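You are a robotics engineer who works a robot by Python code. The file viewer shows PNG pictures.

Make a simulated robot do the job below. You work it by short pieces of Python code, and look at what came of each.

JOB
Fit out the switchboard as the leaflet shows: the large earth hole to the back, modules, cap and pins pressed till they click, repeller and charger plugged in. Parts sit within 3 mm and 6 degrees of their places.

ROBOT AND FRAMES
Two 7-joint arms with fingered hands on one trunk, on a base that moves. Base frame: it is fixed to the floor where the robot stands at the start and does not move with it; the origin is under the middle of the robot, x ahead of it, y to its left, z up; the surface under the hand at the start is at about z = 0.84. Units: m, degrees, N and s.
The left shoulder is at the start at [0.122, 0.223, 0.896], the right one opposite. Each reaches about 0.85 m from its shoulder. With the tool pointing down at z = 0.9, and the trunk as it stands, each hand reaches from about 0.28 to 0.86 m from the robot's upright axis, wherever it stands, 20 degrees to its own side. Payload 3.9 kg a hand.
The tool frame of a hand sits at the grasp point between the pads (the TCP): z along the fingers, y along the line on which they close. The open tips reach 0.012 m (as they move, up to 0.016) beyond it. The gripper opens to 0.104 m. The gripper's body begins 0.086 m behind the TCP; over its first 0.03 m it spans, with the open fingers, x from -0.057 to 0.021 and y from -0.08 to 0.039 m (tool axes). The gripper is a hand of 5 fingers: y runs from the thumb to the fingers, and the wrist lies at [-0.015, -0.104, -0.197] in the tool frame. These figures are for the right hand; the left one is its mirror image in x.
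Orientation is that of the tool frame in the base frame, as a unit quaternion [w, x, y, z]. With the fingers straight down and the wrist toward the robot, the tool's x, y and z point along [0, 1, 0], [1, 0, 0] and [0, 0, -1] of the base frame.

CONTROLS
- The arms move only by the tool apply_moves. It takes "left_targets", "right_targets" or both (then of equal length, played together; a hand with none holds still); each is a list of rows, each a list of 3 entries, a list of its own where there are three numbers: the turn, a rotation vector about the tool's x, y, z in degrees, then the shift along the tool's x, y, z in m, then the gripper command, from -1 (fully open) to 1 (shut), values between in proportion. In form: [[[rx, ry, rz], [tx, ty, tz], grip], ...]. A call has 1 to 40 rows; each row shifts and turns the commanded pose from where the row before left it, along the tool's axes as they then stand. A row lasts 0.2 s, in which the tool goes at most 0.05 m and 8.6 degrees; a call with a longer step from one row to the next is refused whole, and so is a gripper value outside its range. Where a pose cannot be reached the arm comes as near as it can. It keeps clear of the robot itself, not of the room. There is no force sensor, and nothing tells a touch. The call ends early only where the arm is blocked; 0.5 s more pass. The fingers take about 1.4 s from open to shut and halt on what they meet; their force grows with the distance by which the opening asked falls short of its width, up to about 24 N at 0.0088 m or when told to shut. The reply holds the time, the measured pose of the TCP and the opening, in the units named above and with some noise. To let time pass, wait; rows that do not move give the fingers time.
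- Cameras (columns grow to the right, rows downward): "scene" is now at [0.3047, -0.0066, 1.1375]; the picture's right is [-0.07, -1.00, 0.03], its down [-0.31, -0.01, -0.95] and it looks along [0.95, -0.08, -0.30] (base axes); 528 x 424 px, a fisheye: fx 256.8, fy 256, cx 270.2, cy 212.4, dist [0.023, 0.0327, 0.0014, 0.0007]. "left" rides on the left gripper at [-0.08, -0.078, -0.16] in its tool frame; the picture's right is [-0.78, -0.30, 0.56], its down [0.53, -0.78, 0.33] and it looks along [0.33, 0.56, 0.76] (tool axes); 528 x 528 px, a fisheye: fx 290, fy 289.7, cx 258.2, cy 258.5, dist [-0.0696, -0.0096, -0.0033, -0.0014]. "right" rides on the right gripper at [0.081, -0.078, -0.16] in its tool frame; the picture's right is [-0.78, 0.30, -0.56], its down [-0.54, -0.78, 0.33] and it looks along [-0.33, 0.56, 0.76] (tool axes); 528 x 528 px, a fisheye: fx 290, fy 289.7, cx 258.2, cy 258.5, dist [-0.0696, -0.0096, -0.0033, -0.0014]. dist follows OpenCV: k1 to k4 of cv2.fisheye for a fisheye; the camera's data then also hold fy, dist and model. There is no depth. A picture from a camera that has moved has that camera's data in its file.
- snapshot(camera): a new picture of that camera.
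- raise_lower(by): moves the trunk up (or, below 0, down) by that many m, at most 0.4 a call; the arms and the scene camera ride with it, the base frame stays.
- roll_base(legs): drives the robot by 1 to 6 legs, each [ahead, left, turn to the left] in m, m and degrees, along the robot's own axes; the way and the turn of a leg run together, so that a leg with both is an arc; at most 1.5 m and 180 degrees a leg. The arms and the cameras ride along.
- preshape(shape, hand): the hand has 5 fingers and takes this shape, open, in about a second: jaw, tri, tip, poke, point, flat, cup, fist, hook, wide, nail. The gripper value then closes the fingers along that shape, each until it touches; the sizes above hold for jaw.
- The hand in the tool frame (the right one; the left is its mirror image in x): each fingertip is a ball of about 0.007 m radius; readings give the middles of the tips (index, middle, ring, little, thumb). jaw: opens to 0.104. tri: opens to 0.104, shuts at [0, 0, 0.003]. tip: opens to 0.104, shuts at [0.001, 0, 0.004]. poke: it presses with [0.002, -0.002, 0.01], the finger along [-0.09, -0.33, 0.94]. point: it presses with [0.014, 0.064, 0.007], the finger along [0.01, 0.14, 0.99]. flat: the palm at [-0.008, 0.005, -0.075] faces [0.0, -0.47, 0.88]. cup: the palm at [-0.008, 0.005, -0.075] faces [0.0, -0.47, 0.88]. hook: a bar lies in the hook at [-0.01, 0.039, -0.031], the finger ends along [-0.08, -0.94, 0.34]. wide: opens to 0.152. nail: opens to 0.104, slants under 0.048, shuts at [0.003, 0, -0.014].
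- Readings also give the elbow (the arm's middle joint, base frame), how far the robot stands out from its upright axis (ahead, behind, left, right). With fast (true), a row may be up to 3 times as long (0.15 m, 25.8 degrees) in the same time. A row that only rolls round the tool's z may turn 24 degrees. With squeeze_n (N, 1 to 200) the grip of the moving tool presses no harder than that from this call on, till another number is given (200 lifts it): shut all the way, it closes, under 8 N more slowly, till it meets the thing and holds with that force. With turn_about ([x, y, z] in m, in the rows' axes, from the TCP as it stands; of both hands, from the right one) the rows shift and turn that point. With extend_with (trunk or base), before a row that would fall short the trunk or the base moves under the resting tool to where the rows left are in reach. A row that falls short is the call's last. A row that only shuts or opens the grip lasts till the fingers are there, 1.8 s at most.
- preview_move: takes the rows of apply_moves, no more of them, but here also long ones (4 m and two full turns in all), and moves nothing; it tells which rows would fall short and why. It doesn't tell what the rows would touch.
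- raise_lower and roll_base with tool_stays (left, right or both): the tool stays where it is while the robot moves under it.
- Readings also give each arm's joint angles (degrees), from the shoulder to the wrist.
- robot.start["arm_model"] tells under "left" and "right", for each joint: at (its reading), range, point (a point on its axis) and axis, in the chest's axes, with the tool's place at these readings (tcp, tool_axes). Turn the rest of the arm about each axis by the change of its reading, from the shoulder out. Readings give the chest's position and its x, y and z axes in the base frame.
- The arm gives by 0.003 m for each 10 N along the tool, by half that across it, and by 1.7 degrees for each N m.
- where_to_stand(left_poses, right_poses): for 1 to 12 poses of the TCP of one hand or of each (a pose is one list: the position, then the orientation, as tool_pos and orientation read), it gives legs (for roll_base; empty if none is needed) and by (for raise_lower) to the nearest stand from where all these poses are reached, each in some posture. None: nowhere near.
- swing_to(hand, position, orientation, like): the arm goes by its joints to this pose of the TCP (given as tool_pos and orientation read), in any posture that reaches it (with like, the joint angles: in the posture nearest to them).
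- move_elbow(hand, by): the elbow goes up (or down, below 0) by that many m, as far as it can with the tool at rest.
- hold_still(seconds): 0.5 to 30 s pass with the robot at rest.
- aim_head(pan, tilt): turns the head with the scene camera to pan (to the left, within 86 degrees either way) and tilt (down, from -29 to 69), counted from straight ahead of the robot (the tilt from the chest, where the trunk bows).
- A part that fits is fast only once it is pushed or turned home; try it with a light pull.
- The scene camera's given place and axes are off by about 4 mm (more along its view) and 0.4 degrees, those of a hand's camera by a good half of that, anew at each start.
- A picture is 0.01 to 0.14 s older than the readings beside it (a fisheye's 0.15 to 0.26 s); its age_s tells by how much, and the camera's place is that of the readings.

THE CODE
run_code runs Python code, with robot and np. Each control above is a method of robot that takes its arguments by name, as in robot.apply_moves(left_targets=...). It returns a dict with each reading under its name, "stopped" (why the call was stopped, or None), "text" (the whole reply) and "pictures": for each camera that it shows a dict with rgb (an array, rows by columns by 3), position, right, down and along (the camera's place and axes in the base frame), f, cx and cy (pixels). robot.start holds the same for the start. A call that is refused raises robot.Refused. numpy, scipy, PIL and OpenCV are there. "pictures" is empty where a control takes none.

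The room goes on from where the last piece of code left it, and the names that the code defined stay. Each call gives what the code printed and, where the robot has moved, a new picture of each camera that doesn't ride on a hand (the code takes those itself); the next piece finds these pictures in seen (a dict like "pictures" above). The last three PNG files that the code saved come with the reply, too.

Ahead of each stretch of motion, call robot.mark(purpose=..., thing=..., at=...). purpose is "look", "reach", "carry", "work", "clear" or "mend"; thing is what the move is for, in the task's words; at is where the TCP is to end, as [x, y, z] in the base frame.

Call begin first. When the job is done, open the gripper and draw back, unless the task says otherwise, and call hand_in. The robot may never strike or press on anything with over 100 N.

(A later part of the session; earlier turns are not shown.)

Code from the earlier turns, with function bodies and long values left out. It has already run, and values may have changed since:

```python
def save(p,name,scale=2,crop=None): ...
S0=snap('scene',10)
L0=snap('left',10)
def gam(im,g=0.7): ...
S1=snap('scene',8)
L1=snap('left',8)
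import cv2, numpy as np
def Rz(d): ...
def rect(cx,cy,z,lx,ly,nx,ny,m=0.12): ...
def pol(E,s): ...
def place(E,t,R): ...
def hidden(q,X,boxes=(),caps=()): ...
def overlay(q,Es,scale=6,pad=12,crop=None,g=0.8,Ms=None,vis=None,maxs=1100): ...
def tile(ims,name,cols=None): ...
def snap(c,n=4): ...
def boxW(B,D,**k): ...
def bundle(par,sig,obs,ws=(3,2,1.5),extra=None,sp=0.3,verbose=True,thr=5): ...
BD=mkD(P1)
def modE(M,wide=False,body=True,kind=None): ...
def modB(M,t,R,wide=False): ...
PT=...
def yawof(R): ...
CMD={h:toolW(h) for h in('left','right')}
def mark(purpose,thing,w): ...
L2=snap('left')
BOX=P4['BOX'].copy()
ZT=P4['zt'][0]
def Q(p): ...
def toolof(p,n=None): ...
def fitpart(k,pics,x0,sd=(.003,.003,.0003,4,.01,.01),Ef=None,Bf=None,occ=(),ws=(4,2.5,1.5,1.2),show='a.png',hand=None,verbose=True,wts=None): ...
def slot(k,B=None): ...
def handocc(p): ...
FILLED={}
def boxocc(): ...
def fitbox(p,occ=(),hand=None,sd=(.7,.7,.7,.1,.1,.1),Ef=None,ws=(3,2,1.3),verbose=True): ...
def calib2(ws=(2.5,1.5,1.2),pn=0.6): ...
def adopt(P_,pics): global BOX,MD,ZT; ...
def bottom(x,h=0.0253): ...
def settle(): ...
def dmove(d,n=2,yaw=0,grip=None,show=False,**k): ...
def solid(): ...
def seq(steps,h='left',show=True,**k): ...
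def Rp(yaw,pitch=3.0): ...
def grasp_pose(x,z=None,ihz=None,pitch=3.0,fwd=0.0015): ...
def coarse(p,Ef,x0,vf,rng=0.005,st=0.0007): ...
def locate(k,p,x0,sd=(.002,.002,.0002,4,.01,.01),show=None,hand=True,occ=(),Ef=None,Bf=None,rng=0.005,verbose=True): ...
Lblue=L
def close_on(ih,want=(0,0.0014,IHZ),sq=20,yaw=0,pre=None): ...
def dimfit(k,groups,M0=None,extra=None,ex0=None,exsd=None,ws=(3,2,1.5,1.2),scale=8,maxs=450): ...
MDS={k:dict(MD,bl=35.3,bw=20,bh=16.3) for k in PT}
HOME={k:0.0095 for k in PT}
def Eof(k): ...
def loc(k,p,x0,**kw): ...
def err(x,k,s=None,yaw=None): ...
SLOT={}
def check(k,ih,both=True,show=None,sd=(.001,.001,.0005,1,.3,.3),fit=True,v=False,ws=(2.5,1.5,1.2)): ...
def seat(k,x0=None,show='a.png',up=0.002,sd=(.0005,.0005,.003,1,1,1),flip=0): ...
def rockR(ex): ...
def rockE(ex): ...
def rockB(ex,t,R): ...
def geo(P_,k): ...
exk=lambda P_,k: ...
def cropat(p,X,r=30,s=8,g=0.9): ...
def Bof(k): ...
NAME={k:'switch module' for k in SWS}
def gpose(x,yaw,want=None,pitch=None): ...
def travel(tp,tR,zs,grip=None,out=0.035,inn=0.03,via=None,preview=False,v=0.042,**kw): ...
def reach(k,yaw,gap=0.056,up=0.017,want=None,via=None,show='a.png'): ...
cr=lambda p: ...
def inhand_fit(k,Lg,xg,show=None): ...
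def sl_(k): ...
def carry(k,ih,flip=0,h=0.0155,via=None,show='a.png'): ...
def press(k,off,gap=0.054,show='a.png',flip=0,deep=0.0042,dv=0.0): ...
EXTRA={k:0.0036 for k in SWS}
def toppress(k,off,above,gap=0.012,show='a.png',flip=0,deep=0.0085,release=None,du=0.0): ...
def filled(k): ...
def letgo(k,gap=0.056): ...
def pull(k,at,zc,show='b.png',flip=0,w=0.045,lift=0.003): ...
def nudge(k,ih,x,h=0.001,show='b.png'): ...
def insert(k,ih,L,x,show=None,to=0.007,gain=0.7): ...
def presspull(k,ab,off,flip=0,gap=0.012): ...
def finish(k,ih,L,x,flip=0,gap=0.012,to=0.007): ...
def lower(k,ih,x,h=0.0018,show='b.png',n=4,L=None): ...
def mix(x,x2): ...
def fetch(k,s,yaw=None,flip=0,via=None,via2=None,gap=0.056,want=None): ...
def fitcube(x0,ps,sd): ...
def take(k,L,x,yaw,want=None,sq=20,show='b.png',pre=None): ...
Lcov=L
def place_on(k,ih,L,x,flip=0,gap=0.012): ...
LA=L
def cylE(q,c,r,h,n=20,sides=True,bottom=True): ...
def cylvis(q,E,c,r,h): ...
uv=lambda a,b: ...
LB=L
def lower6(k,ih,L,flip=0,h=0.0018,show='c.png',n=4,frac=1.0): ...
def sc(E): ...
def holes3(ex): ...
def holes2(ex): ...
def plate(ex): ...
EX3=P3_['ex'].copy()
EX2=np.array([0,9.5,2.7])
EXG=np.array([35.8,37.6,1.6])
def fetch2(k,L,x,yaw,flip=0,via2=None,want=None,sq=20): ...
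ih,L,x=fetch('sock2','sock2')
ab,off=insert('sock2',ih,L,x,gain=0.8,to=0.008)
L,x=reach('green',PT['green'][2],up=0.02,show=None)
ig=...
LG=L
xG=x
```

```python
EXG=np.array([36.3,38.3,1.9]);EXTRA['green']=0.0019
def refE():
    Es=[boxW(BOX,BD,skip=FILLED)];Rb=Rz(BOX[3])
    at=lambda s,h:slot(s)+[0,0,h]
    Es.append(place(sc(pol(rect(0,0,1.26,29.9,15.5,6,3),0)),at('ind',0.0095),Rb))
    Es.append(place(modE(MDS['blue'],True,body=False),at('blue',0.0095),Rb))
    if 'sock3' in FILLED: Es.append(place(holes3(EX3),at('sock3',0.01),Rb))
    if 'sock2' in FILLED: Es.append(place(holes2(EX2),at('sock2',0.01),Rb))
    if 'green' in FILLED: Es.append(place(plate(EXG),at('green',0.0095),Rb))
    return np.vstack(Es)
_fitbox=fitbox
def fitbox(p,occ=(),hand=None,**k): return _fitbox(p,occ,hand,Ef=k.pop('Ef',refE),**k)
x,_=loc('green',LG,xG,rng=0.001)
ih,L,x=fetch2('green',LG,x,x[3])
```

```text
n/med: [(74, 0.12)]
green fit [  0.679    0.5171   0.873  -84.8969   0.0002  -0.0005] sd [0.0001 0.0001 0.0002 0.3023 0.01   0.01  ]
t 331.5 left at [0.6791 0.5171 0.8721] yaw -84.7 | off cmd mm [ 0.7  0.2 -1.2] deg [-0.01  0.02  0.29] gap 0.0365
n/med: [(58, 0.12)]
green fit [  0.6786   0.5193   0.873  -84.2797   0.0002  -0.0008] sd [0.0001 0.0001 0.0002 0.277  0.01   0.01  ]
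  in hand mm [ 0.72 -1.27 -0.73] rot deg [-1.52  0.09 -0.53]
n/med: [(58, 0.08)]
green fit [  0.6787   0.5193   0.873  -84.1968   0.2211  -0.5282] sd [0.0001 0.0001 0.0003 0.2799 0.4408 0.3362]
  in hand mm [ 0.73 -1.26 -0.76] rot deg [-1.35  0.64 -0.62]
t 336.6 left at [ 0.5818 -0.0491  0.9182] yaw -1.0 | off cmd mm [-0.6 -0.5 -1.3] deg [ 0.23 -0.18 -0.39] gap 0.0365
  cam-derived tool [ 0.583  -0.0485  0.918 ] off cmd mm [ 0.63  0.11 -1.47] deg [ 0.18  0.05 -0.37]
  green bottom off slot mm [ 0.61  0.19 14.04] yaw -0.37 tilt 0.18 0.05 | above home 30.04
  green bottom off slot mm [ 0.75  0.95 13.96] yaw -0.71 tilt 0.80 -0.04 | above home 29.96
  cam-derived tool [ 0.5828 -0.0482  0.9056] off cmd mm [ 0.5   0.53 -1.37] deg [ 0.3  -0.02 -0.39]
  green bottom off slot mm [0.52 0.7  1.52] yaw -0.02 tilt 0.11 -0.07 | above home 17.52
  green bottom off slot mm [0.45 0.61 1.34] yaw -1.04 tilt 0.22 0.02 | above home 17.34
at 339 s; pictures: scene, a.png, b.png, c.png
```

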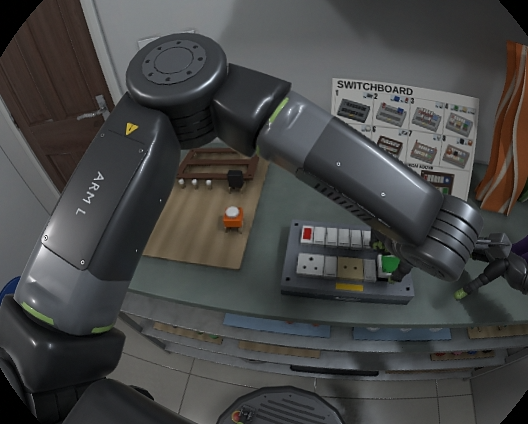

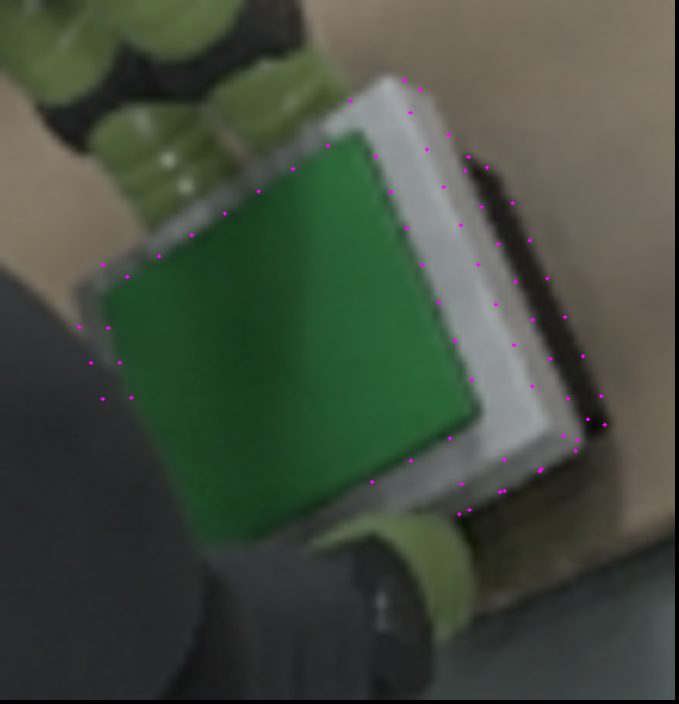

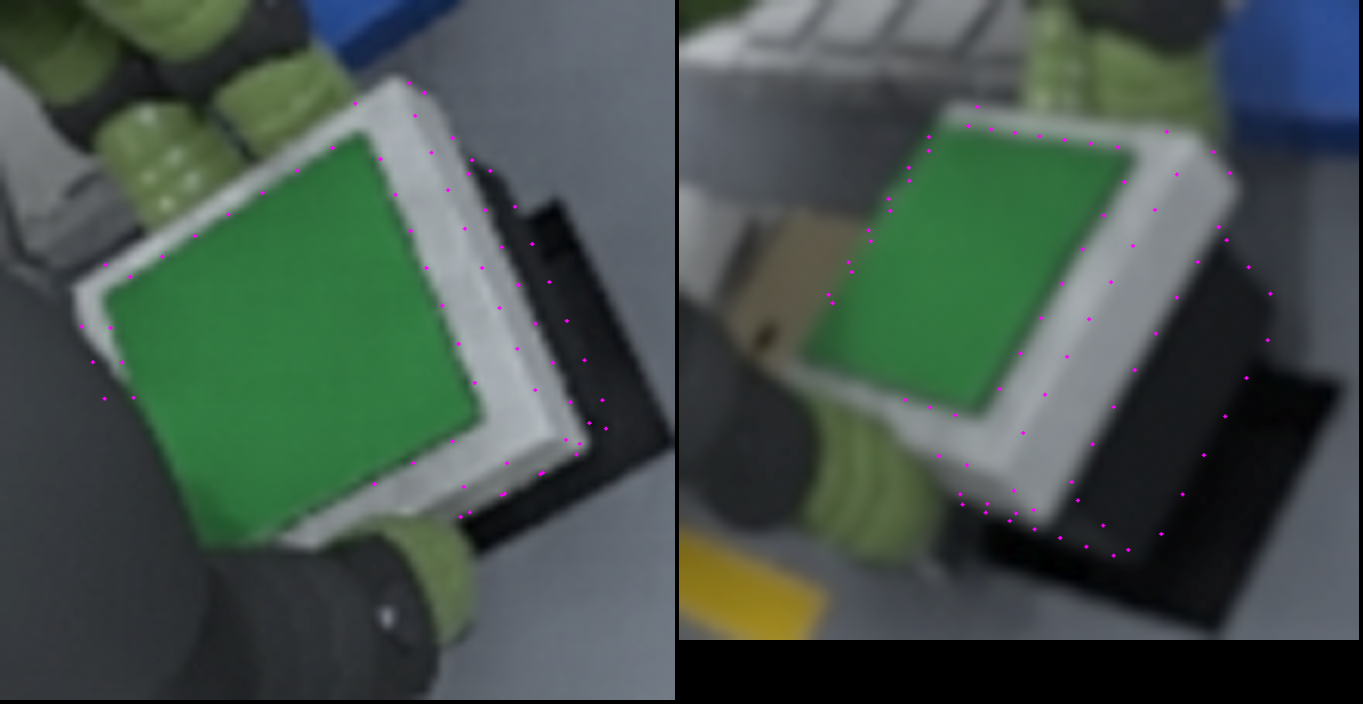

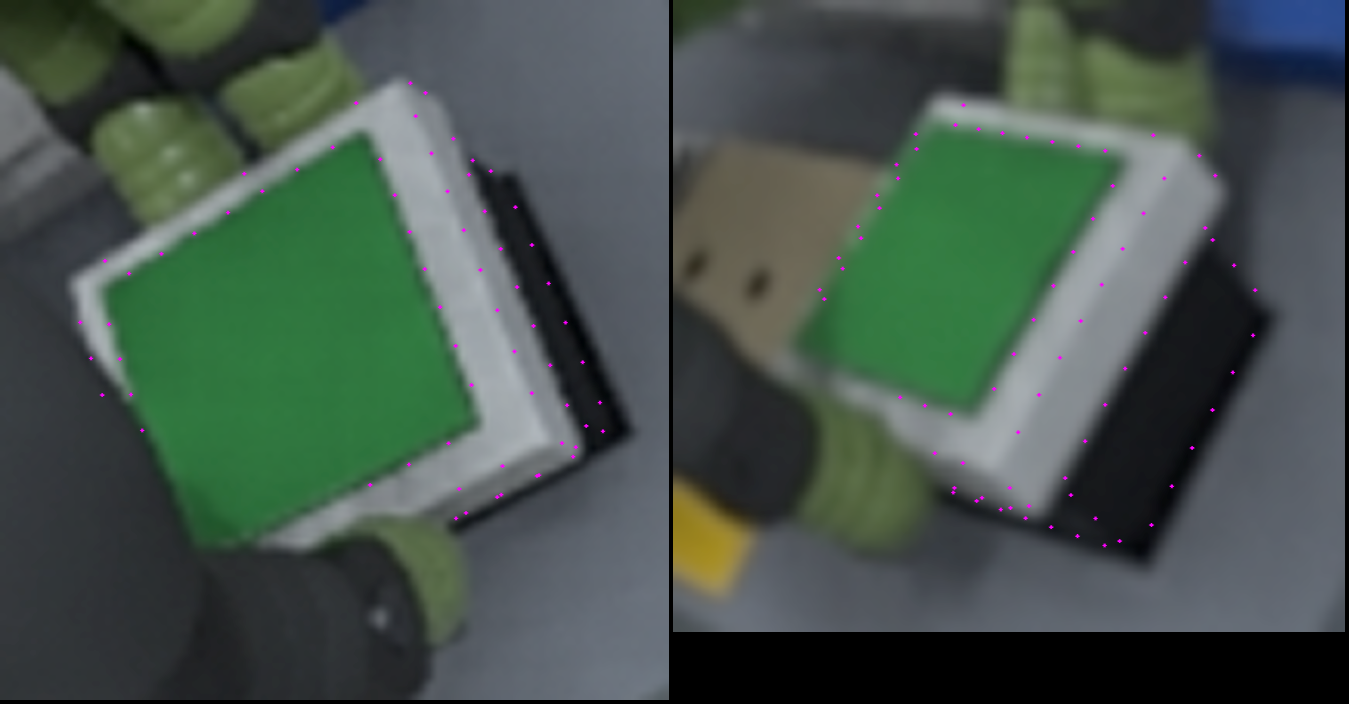

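```python
def insert(k,ih,L,x,show=None,to=0.008,gain=0.7,yaw=0):
    e,dy=err(x,k);assert np.abs(e[:2]).max()<0.0013 and abs(dy)<1.5,(e,dy)
    a,Ra=toolof(L);p,R=CMD['left'];dz=to-(x[2]-BOX[2]-HOME[k]);assert -0.016<dz<-0.005;e=e*[gain,gain,1]
    mark('work',NAME[k],a+[0,0,dz]);R1=Rz(yaw)@R
    seq([(p+[-e[0],-e[1],0],None,1,R1),(p+[-e[0],-e[1],dz],None,4,R1)],show=False);settle()
    L,Rr,x,x2=check(k,ih,show=show,sd=(.0007,.0007,.002,.7,.7,.7));ab=x2[2]-BOX[2]-HOME[k];assert ab<0.0125
    off=toolof(L)[0]-CMD['left'][0];return ab,off
ab,off=insert('green',ih,L,x,gain=1.0,yaw=0.8)
res=presspull('green',ab,off,gap=0.014)
```

```text
green bottom off slot mm [0.49 0.65 1.43] yaw -0.53 tilt 0.17 -0.03 | above home 17.43
  cam-derived tool [ 0.5817 -0.0475  0.8971] off cmd mm [-0.09  1.83 -0.45] deg [ 0.46  0.04 -0.27]
  green bottom off slot mm [-0.6   1.4  -6.99] yaw 0.89 tilt 0.28 -0.01 | above home 9.01
  green bottom off slot mm [-0.17  0.86 -7.5 ] yaw 0.16 tilt 0.46 -0.19 | above home 8.50
t 345.5 left at [ 0.582  -0.0472  0.904 ] yaw 0.7 | off cmd mm [0.8 1.9 8.8] deg [ 0.14 -0.57  0.01] gap 0.0154
  cam-derived tool [ 0.5824 -0.0476  0.9044] off cmd mm [1.26 1.46 9.24] deg [-0.01 -0.52  0.06]
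  green bottom off slot mm [  0.28   0.31 -15.95] yaw 0.07 tilt 0.77 -0.46 | above home 0.05
  press stop minus expected mm: 0.1
t 348.9 left at [ 0.5815 -0.0477  0.8936] yaw 0.8 | off cmd mm [0.3 1.3 1.2] deg [ 0.08 -0.08  0.1 ] gap 0.0429
t 350.1 left at [ 0.5816 -0.0479  0.8933] yaw 0.8 | off cmd mm [ 0.4  1.1 -2. ] deg [0.15 0.01 0.09] gap 0.0426
  cam-derived tool [ 0.5815 -0.0476  0.8936] off cmd mm [ 0.35  1.49 -1.68] deg [0.14 0.07 0.02]
  green bottom off slot mm [  0.28   0.22 -16.07] yaw -0.01 tilt 0.38 -0.41 | above home -0.07
  in hand mm [-0.13 -0.18  4.9 ] rot deg [-1.81  1.38  0.74]
at 350 s; pictures: scene, a.png, b.png
```

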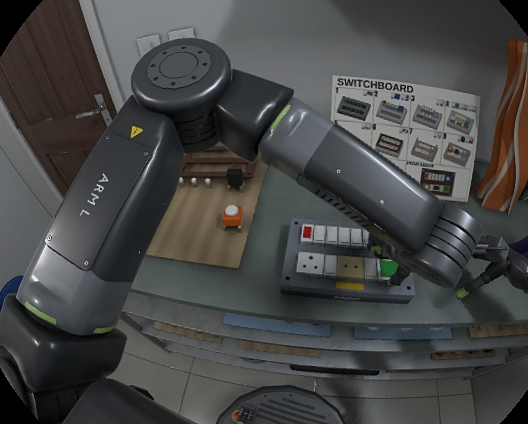

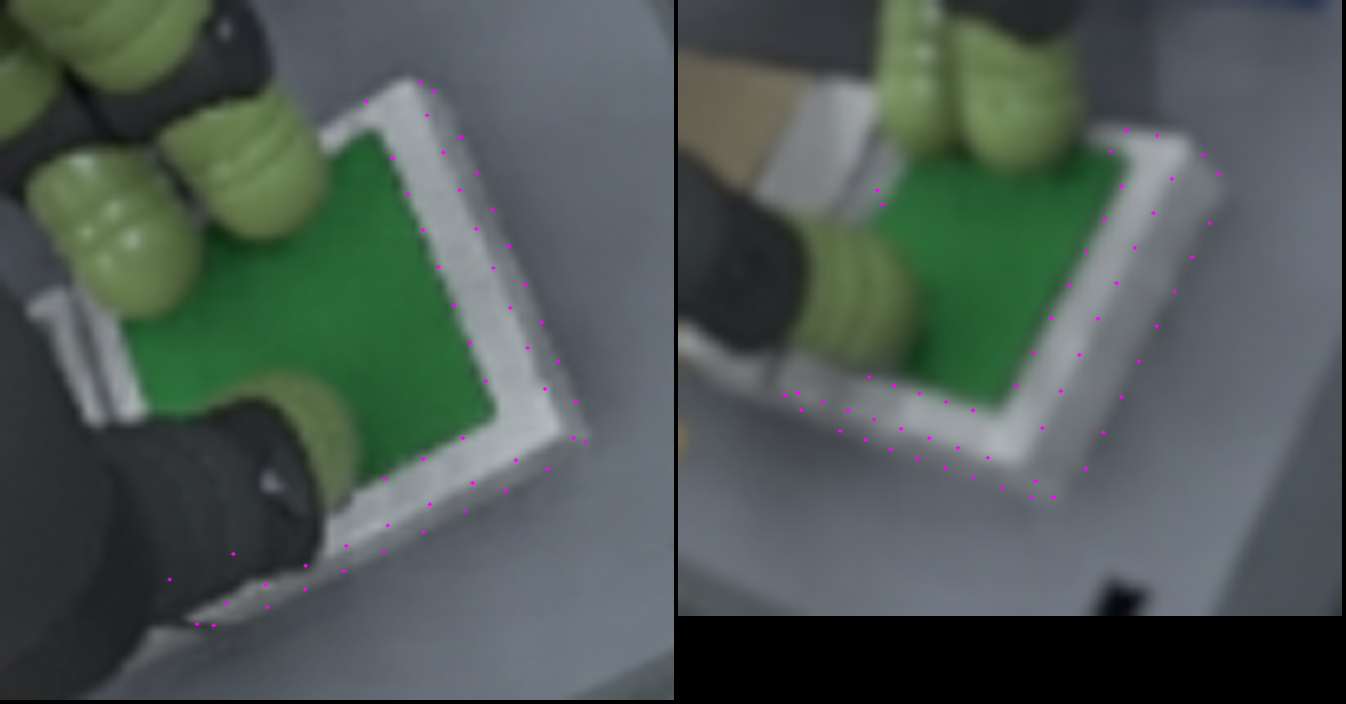

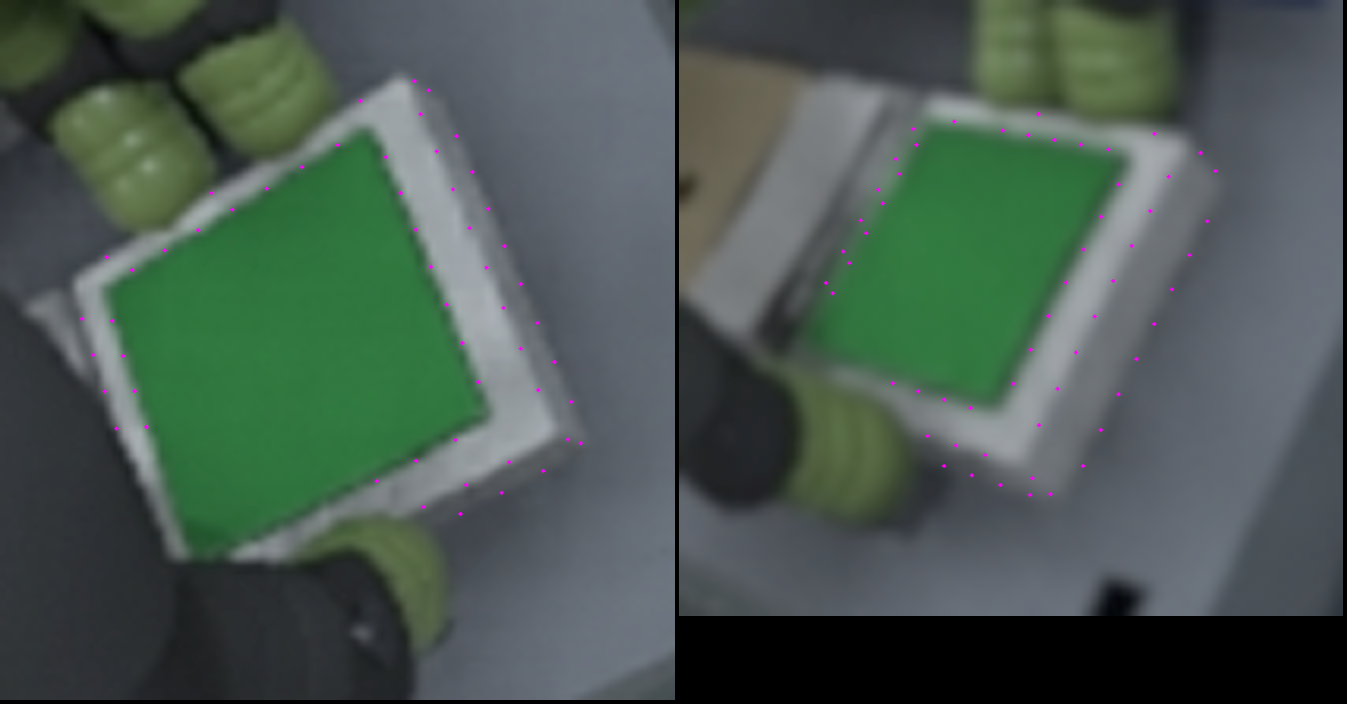

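```python
filled('green')
Lq=snap('left');Rq=snap('right');fitbox(Lq,hand=Lq);fitbox(Rq,hand=Lq)
def fitcyl(x0,ps,sd,occs=None,ws=(4,3,2,1.3),maxs=450,thr=3,scale=10,hands=None):
    obs=[]
    for i,p in enumerate(ps):
        q=Q(p);caps=handocc(hands[i]) if hands and hands[i] is not None else []
        obs.append(((lambda P_,q=q:q),(lambda P_,q=q:cylE(q,P_['x'][:3],P_['x'][3],P_['x'][4])),(lambda P_,q,E,caps=caps,i=i:cylvis(q,E,P_['x'][:3],P_['x'][3],P_['x'][4])&~hidden(q,E[:,:3],occs[i] if occs else [],caps)),0.6))
    P_,SD,Ms,rs=bundle({'x':x0},{'x':sd},obs,ws=ws,thr=thr);print((P_['x']*1e3).round(2),(SD['x']*1e3).round(2))
    return P_['x'],[overlay(o[0](P_),o[1](P_),vis=[o[2](P_,o[0](P_),o[1](P_))],scale=scale,maxs=maxs,pad=8) for o in obs]
o3=modB(MDS['sock3'],np.array([*PT['sock3'][:2],ZT]),Rz(PT['sock3'][2]),True)
CAP,i1=fitcyl([0.601,0.515,0.865,0.013,0.018],[L0,L1,S1,L2,Lblue,LG],[.003,.003,.004,.002,.004],occs=[o3]*5+[[]],maxs=300)
s=slot('blue')
SH,i2=fitcyl([s[0],s[1],s[2]+0.02,0.003,0.010],[Lq,Rq],[.0005,.0005,.003,.001,.002],ws=(3,2,1.3),maxs=300,scale=14)
print('shaft top over box',SH[2]-BOX[2],'off',SH[:2]-s[:2])
xb,i3=fitpart('blue',[Lq,Rq],np.r_[s+[0,0,0.0095],0,0,0],sd=(.0005,.0005,.002,1,1,1),Ef=lambda:Eof('blue'),Bf=Bof('blue'),hand=Lq,show=None,occ=boxocc()+solid(),ws=(2,1.5,1.2));err(xb,'blue')
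tile(i1+i2+[cropat(LG,CAP[:3],28,10,1.3),cropat(Lq,SH[:3],28,10)],'a.png',6)
```

```text
box in left n [-0.91  0.09  0.17  0.03 -0.04  0.04] pts 80 med 0.12
  box in right n [-0.72 -0.71  0.47  0.04  0.02  0.04] pts 111 med 0.20
n/med: [(34, 0.15), (36, 0.17), (31, 0.07), (30, 0.3), (33, 0.32), (31, 0.38)]
[602.84 521.27 862.38  13.44  14.22] [0.08 0.12 0.18 0.07 0.38]
n/med: [(12, 0.71), (36, 0.11)]
[653.22 -47.44 898.97   2.24   9.2 ] [0.29 0.32 0.33 0.13 0.34]
shaft top over box 0.019681944373153404 off [0.0001 0.0004]
n/med: [(28, 0.1), (36, 0.12)]
blue fit [ 0.6528 -0.0479  0.8891  0.0279  0.2385  0.2919] sd [0.0002 0.0001 0.0003 0.3282 0.4396 0.4065]
  blue bottom off slot mm [ -0.42   0.03 -15.66] yaw 0.03 tilt 0.24 0.29 | above home 0.34
at 350 s; pictures: a.png
```

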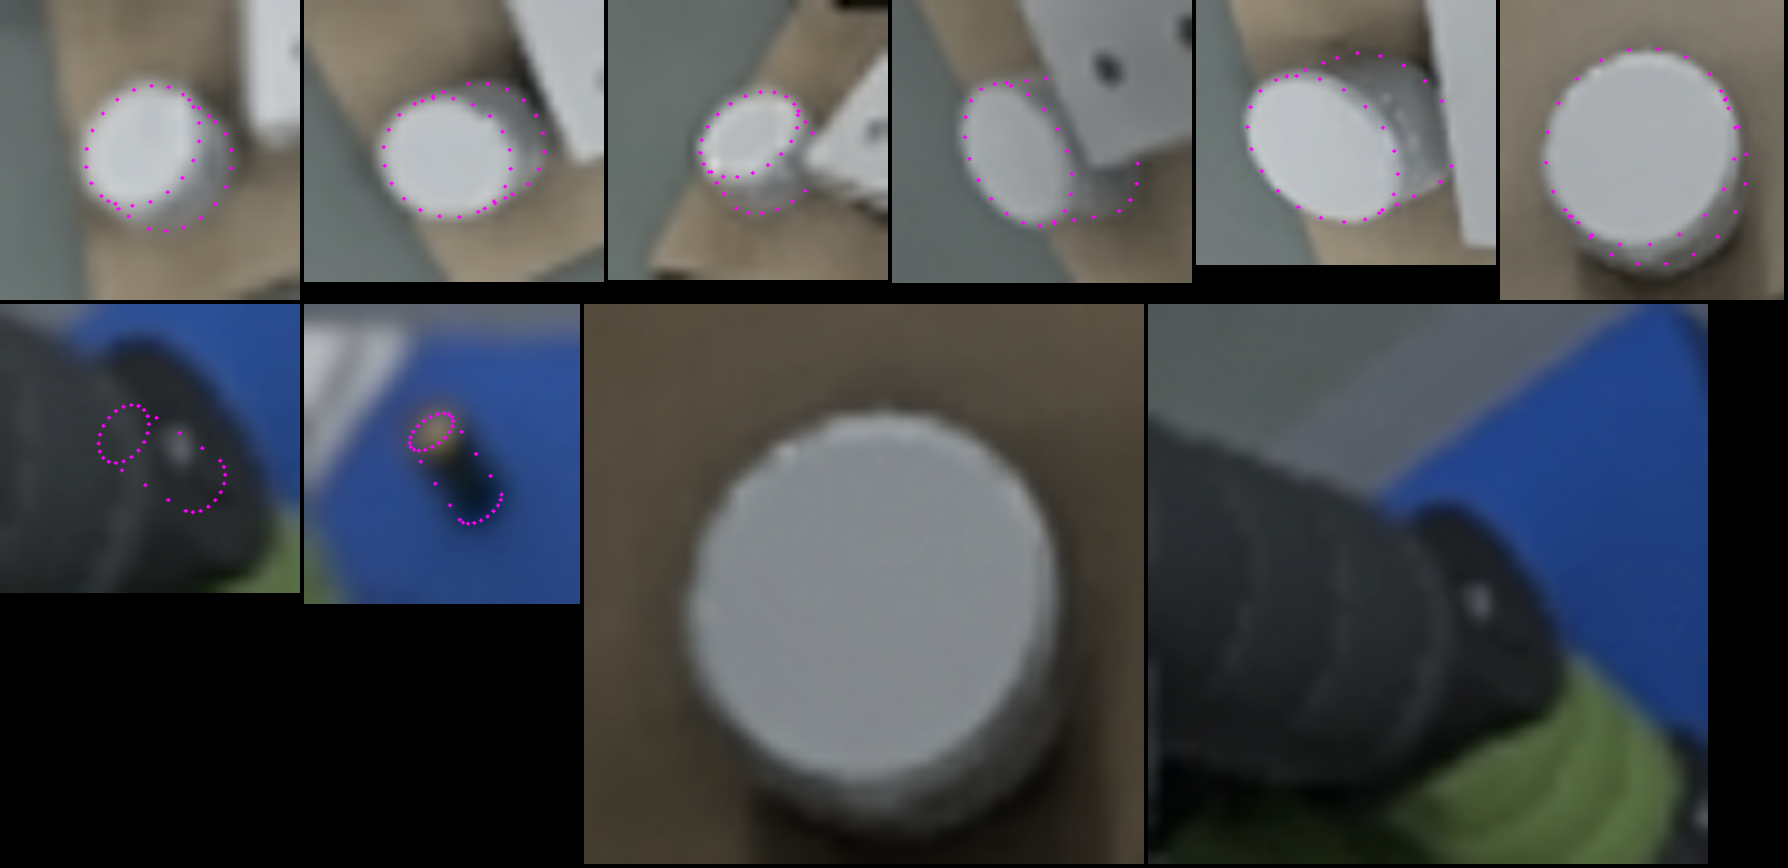

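```python
import inspect
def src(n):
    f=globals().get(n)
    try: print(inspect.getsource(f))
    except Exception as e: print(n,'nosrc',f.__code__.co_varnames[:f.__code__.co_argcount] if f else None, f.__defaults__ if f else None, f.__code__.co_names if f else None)
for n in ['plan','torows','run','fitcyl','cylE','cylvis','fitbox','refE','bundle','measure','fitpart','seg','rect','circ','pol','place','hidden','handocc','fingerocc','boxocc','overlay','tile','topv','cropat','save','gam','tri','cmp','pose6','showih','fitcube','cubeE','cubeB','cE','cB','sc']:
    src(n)
```

```text
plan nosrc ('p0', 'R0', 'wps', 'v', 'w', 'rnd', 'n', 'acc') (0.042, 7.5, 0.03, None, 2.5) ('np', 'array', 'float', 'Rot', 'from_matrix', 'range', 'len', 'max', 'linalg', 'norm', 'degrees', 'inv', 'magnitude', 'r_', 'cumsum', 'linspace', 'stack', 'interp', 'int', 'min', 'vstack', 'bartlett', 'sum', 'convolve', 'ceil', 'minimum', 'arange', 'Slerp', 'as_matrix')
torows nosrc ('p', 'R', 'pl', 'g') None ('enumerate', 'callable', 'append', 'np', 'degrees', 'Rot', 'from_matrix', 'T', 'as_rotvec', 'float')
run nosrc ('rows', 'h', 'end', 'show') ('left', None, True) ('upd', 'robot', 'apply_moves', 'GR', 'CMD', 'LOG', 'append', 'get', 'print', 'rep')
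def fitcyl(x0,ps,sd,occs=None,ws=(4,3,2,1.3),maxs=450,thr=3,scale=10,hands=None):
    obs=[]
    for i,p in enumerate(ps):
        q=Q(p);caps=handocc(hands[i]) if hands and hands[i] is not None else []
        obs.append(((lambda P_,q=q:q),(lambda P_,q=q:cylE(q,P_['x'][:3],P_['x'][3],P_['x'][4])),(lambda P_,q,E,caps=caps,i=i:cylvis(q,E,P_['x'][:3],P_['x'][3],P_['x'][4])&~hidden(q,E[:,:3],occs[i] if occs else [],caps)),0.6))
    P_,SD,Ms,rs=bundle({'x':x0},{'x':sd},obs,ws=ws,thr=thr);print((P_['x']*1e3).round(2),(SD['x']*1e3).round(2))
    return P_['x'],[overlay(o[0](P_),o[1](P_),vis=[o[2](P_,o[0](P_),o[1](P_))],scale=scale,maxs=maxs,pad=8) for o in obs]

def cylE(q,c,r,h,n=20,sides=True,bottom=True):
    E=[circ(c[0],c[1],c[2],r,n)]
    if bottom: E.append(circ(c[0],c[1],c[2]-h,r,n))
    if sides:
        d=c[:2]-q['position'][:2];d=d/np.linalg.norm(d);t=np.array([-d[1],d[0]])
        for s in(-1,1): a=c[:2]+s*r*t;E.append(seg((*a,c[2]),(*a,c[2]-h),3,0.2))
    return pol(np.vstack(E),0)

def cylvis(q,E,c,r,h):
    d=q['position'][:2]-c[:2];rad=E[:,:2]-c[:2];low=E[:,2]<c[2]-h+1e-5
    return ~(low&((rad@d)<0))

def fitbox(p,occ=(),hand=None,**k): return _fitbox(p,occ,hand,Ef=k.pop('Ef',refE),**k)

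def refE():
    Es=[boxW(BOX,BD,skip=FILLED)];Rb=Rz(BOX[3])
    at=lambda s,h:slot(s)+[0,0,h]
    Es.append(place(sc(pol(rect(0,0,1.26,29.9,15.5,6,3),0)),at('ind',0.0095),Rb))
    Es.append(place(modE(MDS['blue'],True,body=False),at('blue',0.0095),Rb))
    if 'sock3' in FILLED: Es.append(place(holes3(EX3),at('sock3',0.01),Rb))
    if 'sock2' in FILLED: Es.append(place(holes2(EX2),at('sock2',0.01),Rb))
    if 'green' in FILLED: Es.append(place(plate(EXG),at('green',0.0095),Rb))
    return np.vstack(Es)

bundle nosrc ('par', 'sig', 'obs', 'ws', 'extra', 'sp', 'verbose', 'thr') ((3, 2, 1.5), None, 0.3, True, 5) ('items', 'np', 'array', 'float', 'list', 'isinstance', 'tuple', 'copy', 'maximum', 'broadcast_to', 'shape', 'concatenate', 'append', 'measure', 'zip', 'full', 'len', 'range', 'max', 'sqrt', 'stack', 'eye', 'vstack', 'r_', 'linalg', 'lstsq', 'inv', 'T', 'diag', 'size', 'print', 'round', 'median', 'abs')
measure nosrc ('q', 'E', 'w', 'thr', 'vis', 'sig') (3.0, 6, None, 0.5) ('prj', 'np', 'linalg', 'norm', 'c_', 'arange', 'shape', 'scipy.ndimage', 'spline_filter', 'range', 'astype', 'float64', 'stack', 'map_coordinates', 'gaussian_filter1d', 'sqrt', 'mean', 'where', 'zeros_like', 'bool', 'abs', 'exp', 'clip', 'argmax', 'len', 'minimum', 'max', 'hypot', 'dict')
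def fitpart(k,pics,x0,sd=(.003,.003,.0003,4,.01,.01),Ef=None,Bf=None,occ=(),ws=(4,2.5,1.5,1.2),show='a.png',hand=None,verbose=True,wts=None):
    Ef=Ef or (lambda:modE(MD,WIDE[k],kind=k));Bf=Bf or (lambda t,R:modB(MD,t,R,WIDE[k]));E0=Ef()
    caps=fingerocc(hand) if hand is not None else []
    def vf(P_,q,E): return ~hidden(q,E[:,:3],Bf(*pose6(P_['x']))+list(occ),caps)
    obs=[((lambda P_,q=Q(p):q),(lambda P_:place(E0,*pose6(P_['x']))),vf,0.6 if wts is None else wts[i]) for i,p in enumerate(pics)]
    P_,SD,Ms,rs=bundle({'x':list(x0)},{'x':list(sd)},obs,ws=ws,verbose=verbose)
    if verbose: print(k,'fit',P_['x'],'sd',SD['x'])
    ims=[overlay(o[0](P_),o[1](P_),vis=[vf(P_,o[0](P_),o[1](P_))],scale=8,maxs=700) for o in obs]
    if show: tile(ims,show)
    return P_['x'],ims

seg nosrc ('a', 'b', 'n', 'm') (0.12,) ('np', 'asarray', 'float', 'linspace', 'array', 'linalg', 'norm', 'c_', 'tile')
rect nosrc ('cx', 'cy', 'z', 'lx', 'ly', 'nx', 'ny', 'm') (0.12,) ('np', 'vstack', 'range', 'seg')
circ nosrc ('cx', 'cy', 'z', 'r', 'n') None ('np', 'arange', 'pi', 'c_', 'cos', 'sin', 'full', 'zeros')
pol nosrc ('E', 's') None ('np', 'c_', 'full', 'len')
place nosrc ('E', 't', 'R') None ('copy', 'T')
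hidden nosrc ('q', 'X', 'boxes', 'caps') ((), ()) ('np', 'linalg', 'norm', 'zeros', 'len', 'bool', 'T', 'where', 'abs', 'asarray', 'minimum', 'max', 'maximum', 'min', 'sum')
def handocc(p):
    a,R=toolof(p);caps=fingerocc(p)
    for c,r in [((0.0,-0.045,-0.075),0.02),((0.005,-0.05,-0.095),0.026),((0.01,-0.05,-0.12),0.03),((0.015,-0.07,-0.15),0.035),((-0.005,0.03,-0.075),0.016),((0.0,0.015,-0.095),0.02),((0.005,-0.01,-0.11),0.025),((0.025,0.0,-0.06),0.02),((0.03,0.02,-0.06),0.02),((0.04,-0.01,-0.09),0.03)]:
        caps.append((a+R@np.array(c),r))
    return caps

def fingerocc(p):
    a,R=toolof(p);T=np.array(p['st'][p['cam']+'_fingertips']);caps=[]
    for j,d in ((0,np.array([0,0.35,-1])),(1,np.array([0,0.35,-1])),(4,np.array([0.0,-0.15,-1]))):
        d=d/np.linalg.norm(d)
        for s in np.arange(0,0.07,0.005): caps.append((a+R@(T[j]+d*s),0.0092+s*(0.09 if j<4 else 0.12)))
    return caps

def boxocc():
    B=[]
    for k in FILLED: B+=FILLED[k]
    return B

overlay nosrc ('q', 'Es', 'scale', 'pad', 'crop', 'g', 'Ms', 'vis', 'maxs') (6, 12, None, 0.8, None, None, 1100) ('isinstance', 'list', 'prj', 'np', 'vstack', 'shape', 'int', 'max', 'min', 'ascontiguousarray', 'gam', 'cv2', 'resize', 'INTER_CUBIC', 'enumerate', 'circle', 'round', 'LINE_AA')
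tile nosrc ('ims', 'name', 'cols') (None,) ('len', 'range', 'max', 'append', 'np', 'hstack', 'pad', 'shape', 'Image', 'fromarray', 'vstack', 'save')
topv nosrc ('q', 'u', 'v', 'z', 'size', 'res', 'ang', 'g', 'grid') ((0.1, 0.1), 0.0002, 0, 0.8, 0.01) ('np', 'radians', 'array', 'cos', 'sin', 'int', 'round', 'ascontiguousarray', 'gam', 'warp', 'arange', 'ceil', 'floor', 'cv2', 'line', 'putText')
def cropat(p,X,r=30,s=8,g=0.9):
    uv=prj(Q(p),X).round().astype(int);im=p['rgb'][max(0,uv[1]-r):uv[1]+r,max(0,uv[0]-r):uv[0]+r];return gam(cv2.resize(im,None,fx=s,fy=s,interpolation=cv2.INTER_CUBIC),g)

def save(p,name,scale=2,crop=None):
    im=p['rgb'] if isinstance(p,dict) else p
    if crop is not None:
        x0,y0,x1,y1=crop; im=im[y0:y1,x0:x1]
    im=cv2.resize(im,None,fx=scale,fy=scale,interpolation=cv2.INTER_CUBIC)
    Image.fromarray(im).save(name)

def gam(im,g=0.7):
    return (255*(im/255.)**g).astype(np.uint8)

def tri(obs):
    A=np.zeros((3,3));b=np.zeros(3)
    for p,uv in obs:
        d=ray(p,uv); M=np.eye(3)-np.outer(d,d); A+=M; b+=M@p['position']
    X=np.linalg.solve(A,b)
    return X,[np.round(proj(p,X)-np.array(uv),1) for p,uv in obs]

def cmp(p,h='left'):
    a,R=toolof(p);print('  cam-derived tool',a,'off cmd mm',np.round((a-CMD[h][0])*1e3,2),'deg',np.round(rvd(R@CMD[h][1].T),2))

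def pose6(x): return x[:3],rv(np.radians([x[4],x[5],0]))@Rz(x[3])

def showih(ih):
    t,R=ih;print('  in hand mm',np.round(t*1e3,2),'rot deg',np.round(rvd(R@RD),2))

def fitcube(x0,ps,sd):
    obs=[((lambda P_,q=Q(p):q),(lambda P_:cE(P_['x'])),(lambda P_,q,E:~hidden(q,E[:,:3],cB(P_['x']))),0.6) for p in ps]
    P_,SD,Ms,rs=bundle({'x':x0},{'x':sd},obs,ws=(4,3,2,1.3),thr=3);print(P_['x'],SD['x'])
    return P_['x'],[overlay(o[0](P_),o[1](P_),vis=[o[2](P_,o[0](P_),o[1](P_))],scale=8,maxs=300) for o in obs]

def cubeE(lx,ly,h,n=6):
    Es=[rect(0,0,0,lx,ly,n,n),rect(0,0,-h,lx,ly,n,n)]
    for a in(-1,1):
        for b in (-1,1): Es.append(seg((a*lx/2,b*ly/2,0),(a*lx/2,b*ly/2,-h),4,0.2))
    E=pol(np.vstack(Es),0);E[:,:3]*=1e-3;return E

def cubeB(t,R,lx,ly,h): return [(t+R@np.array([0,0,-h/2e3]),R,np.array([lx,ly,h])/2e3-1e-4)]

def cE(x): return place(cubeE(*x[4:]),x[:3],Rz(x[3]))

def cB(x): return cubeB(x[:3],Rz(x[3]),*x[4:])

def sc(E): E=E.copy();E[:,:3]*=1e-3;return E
at 350 s; pictures: none, as the robot has not moved
```

```python
S=snap('scene');L=snap('left');Rr=snap('right')
tile([gam(cv2.resize(S['rgb'],None,fx=2,fy=2,interpolation=cv2.INTER_CUBIC),0.9)],'a.png')
tile([gam(cv2.resize(x['rgb'],None,fx=1.7,fy=1.7,interpolation=cv2.INTER_CUBIC),0.9) for x in (L,Rr)],'b.png')
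tile([gam(cv2.resize(x['rgb'],None,fx=1.7,fy=1.7,interpolation=cv2.INTER_CUBIC),0.9) for x in (Lblue,Lcov)],'c.png')
for n in ['Lblue','Lcov','LB','L1','L0','LA','LG']:
    p=globals()[n];print(n,Q(p)['position'],toolof(p)[0],round(yawof(toolof(p)[1]),1))
```

```text
Lblue [0.664  0.3532 1.0422] [0.7222 0.4432 0.8794] 7.0
Lcov [0.7018 0.2806 1.0642] [0.7819 0.3558 0.9032] -3.8
LB [0.8702 0.3968 1.0547] [0.7888 0.4703 0.8936] 90.8
L1 [0.6012 0.2571 1.2998] [0.6918 0.323  1.1403] -9.7
L0 [0.3222 0.3153 1.3004] [0.3759 0.4137 1.141 ] 15.6
LA [0.6673 0.4858 1.0558] [0.7716 0.5215 0.895 ] -28.3
LG [0.5925 0.5834 1.0564] [0.6791 0.517  0.8949] -84.7
at 350 s; pictures: a.png, b.png, c.png
```

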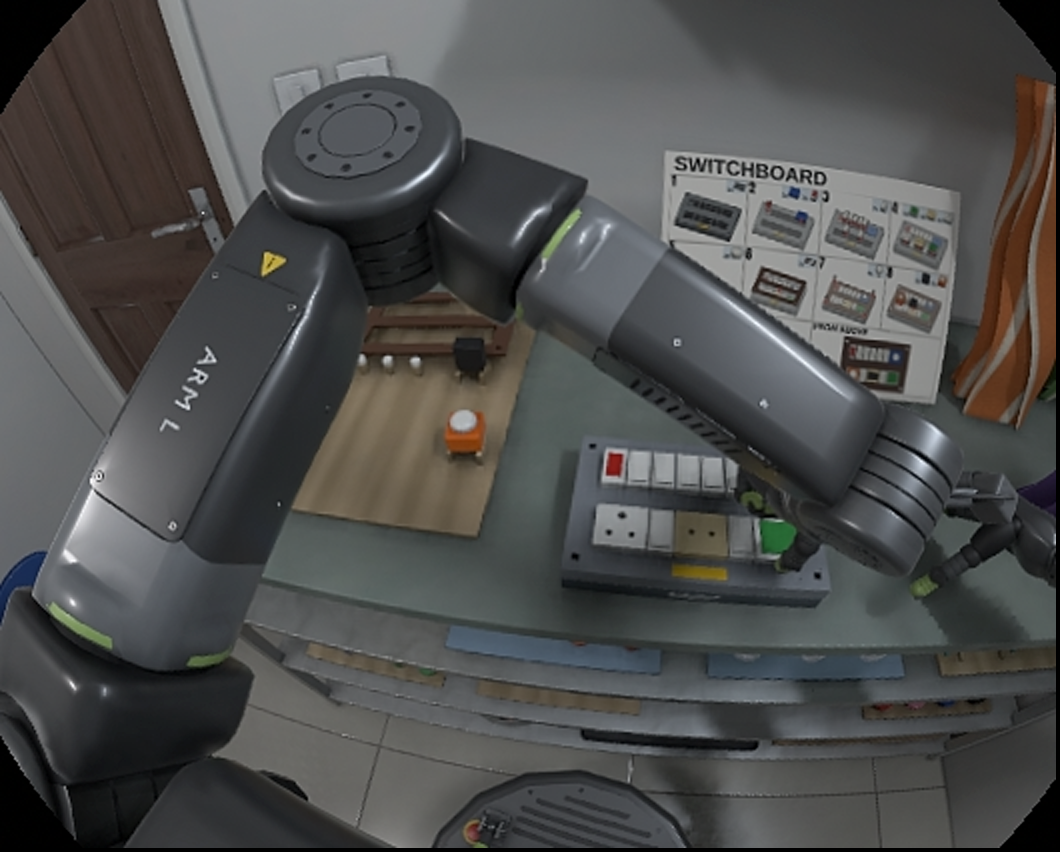

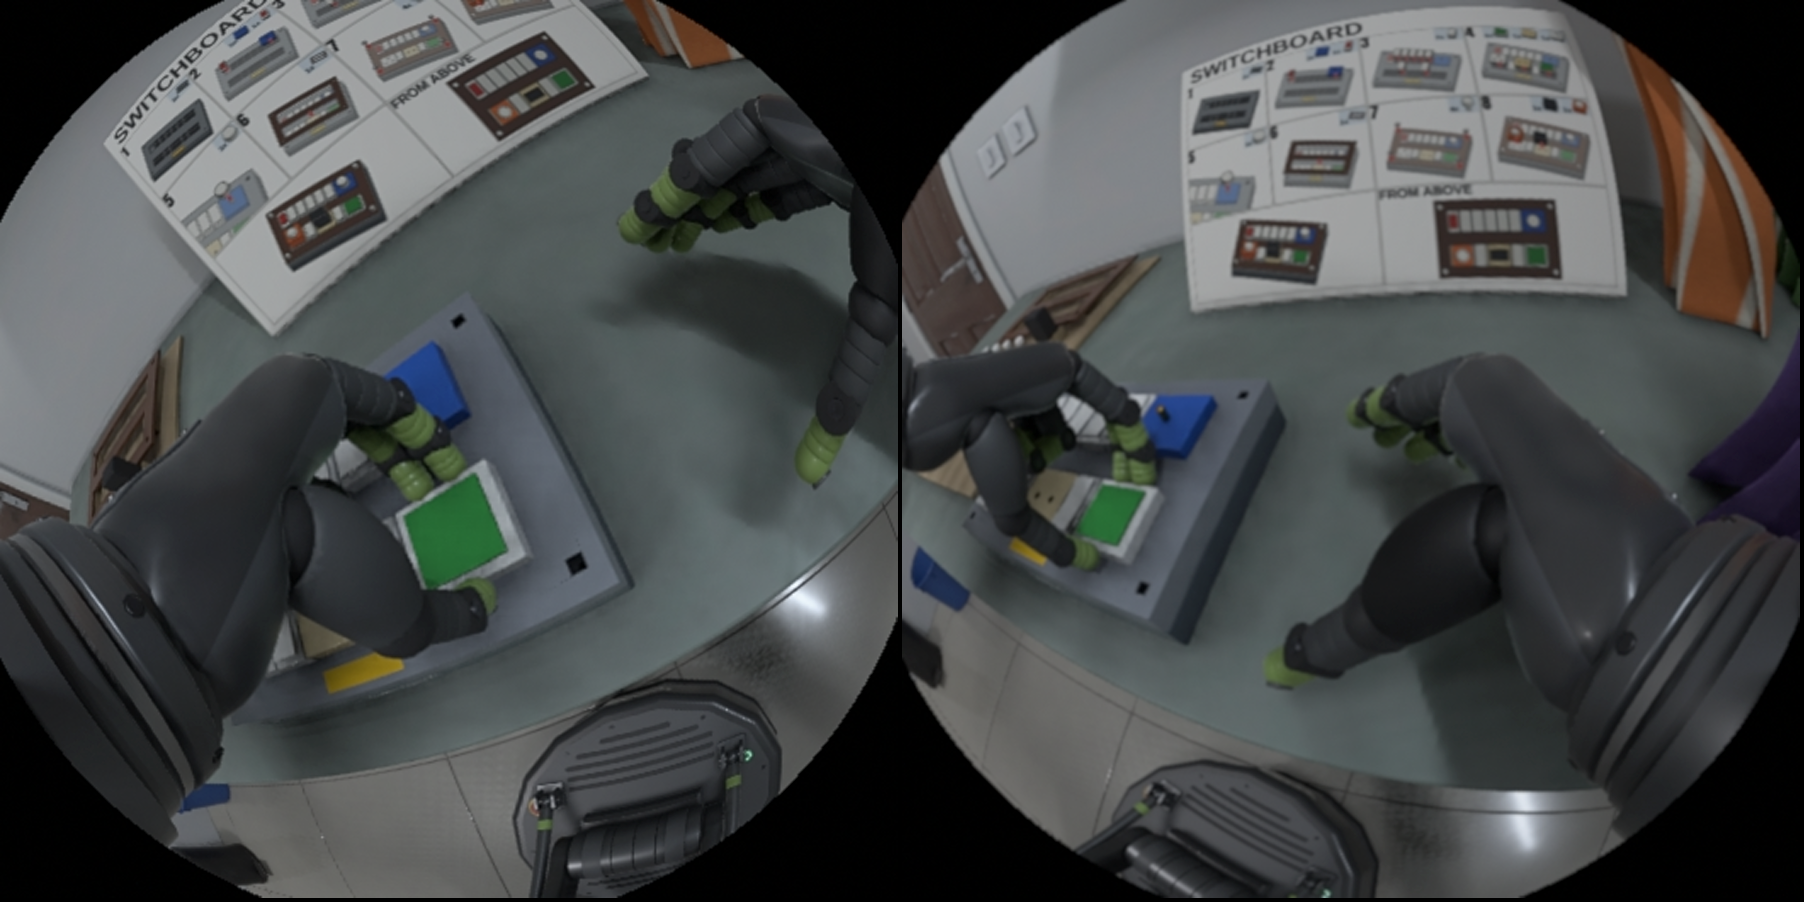

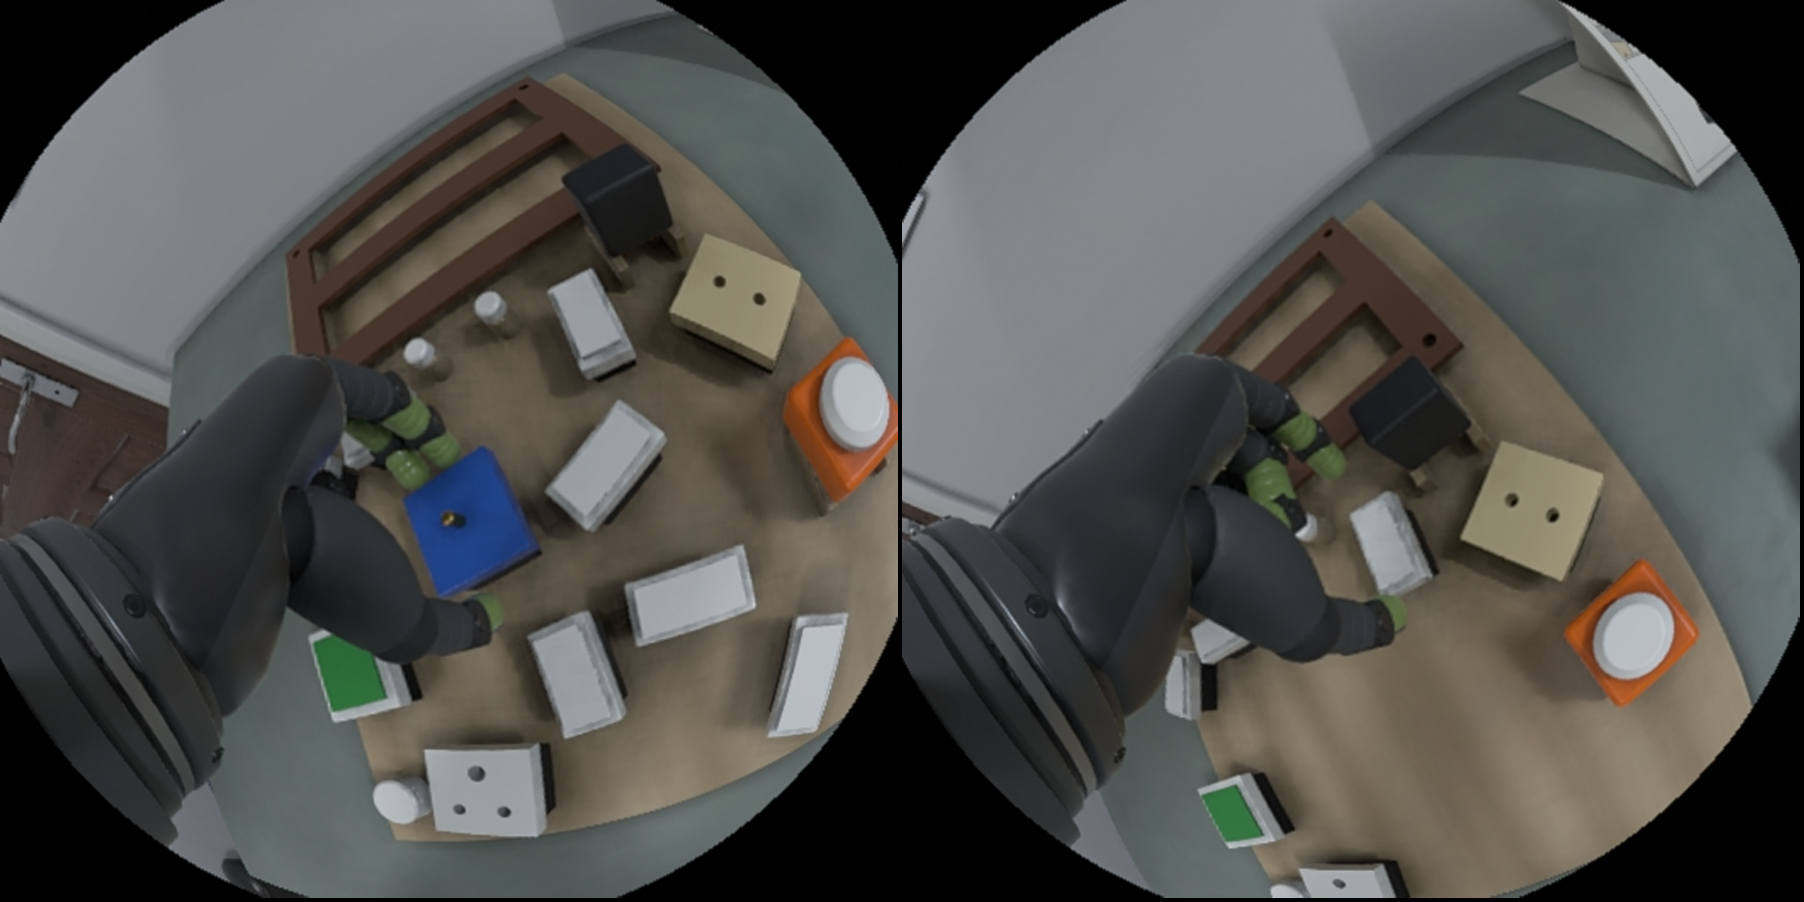

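```python
sh=slot('blue')+[0,0,0.015]
ims=[]
ims.append(gam(cv2.resize(Lblue['rgb'][285:325,245:285],None,fx=10,fy=10,interpolation=cv2.INTER_CUBIC),0.7))
for n in ['Lblue2','Rr','Lq','Rq','LB','LA','LG']:
    print(n,Q(globals()[n])['position'],globals()[n]['st']['time_s'])
ims.append(cropat(Rr,sh,20,10,0.7))
ims.append(cropat(Lq,sh,20,10,0.7))
ims.append(cropat(Rq,sh,20,10,0.7))
c=np.array([0.6028,0.5213,0.856])
for p in (Lblue,LA,LG,LB):
    try: ims.append(cropat(p,c,25,8,0.9))
    except Exception as e: print(e)
tile(ims,'a.png',4)
save(Rr,'b.png',7,(160,10,430,190))
save(L,'c.png',6,(55,0,370,200))
```

```text
Lblue2 [0.6654 0.3483 1.0375] 42.5
Rr [ 0.5002 -0.2569  1.058 ] 350.1
Lq [ 0.5078 -0.1261  1.0559] 350.1
Rq [ 0.5009 -0.2561  1.0583] 350.1
LB [0.8702 0.3968 1.0547] 248.3
LA [0.6673 0.4858 1.0558] 213.8
LG [0.5925 0.5834 1.0564] 328.7
at 350 s; pictures: a.png, b.png, c.png
```

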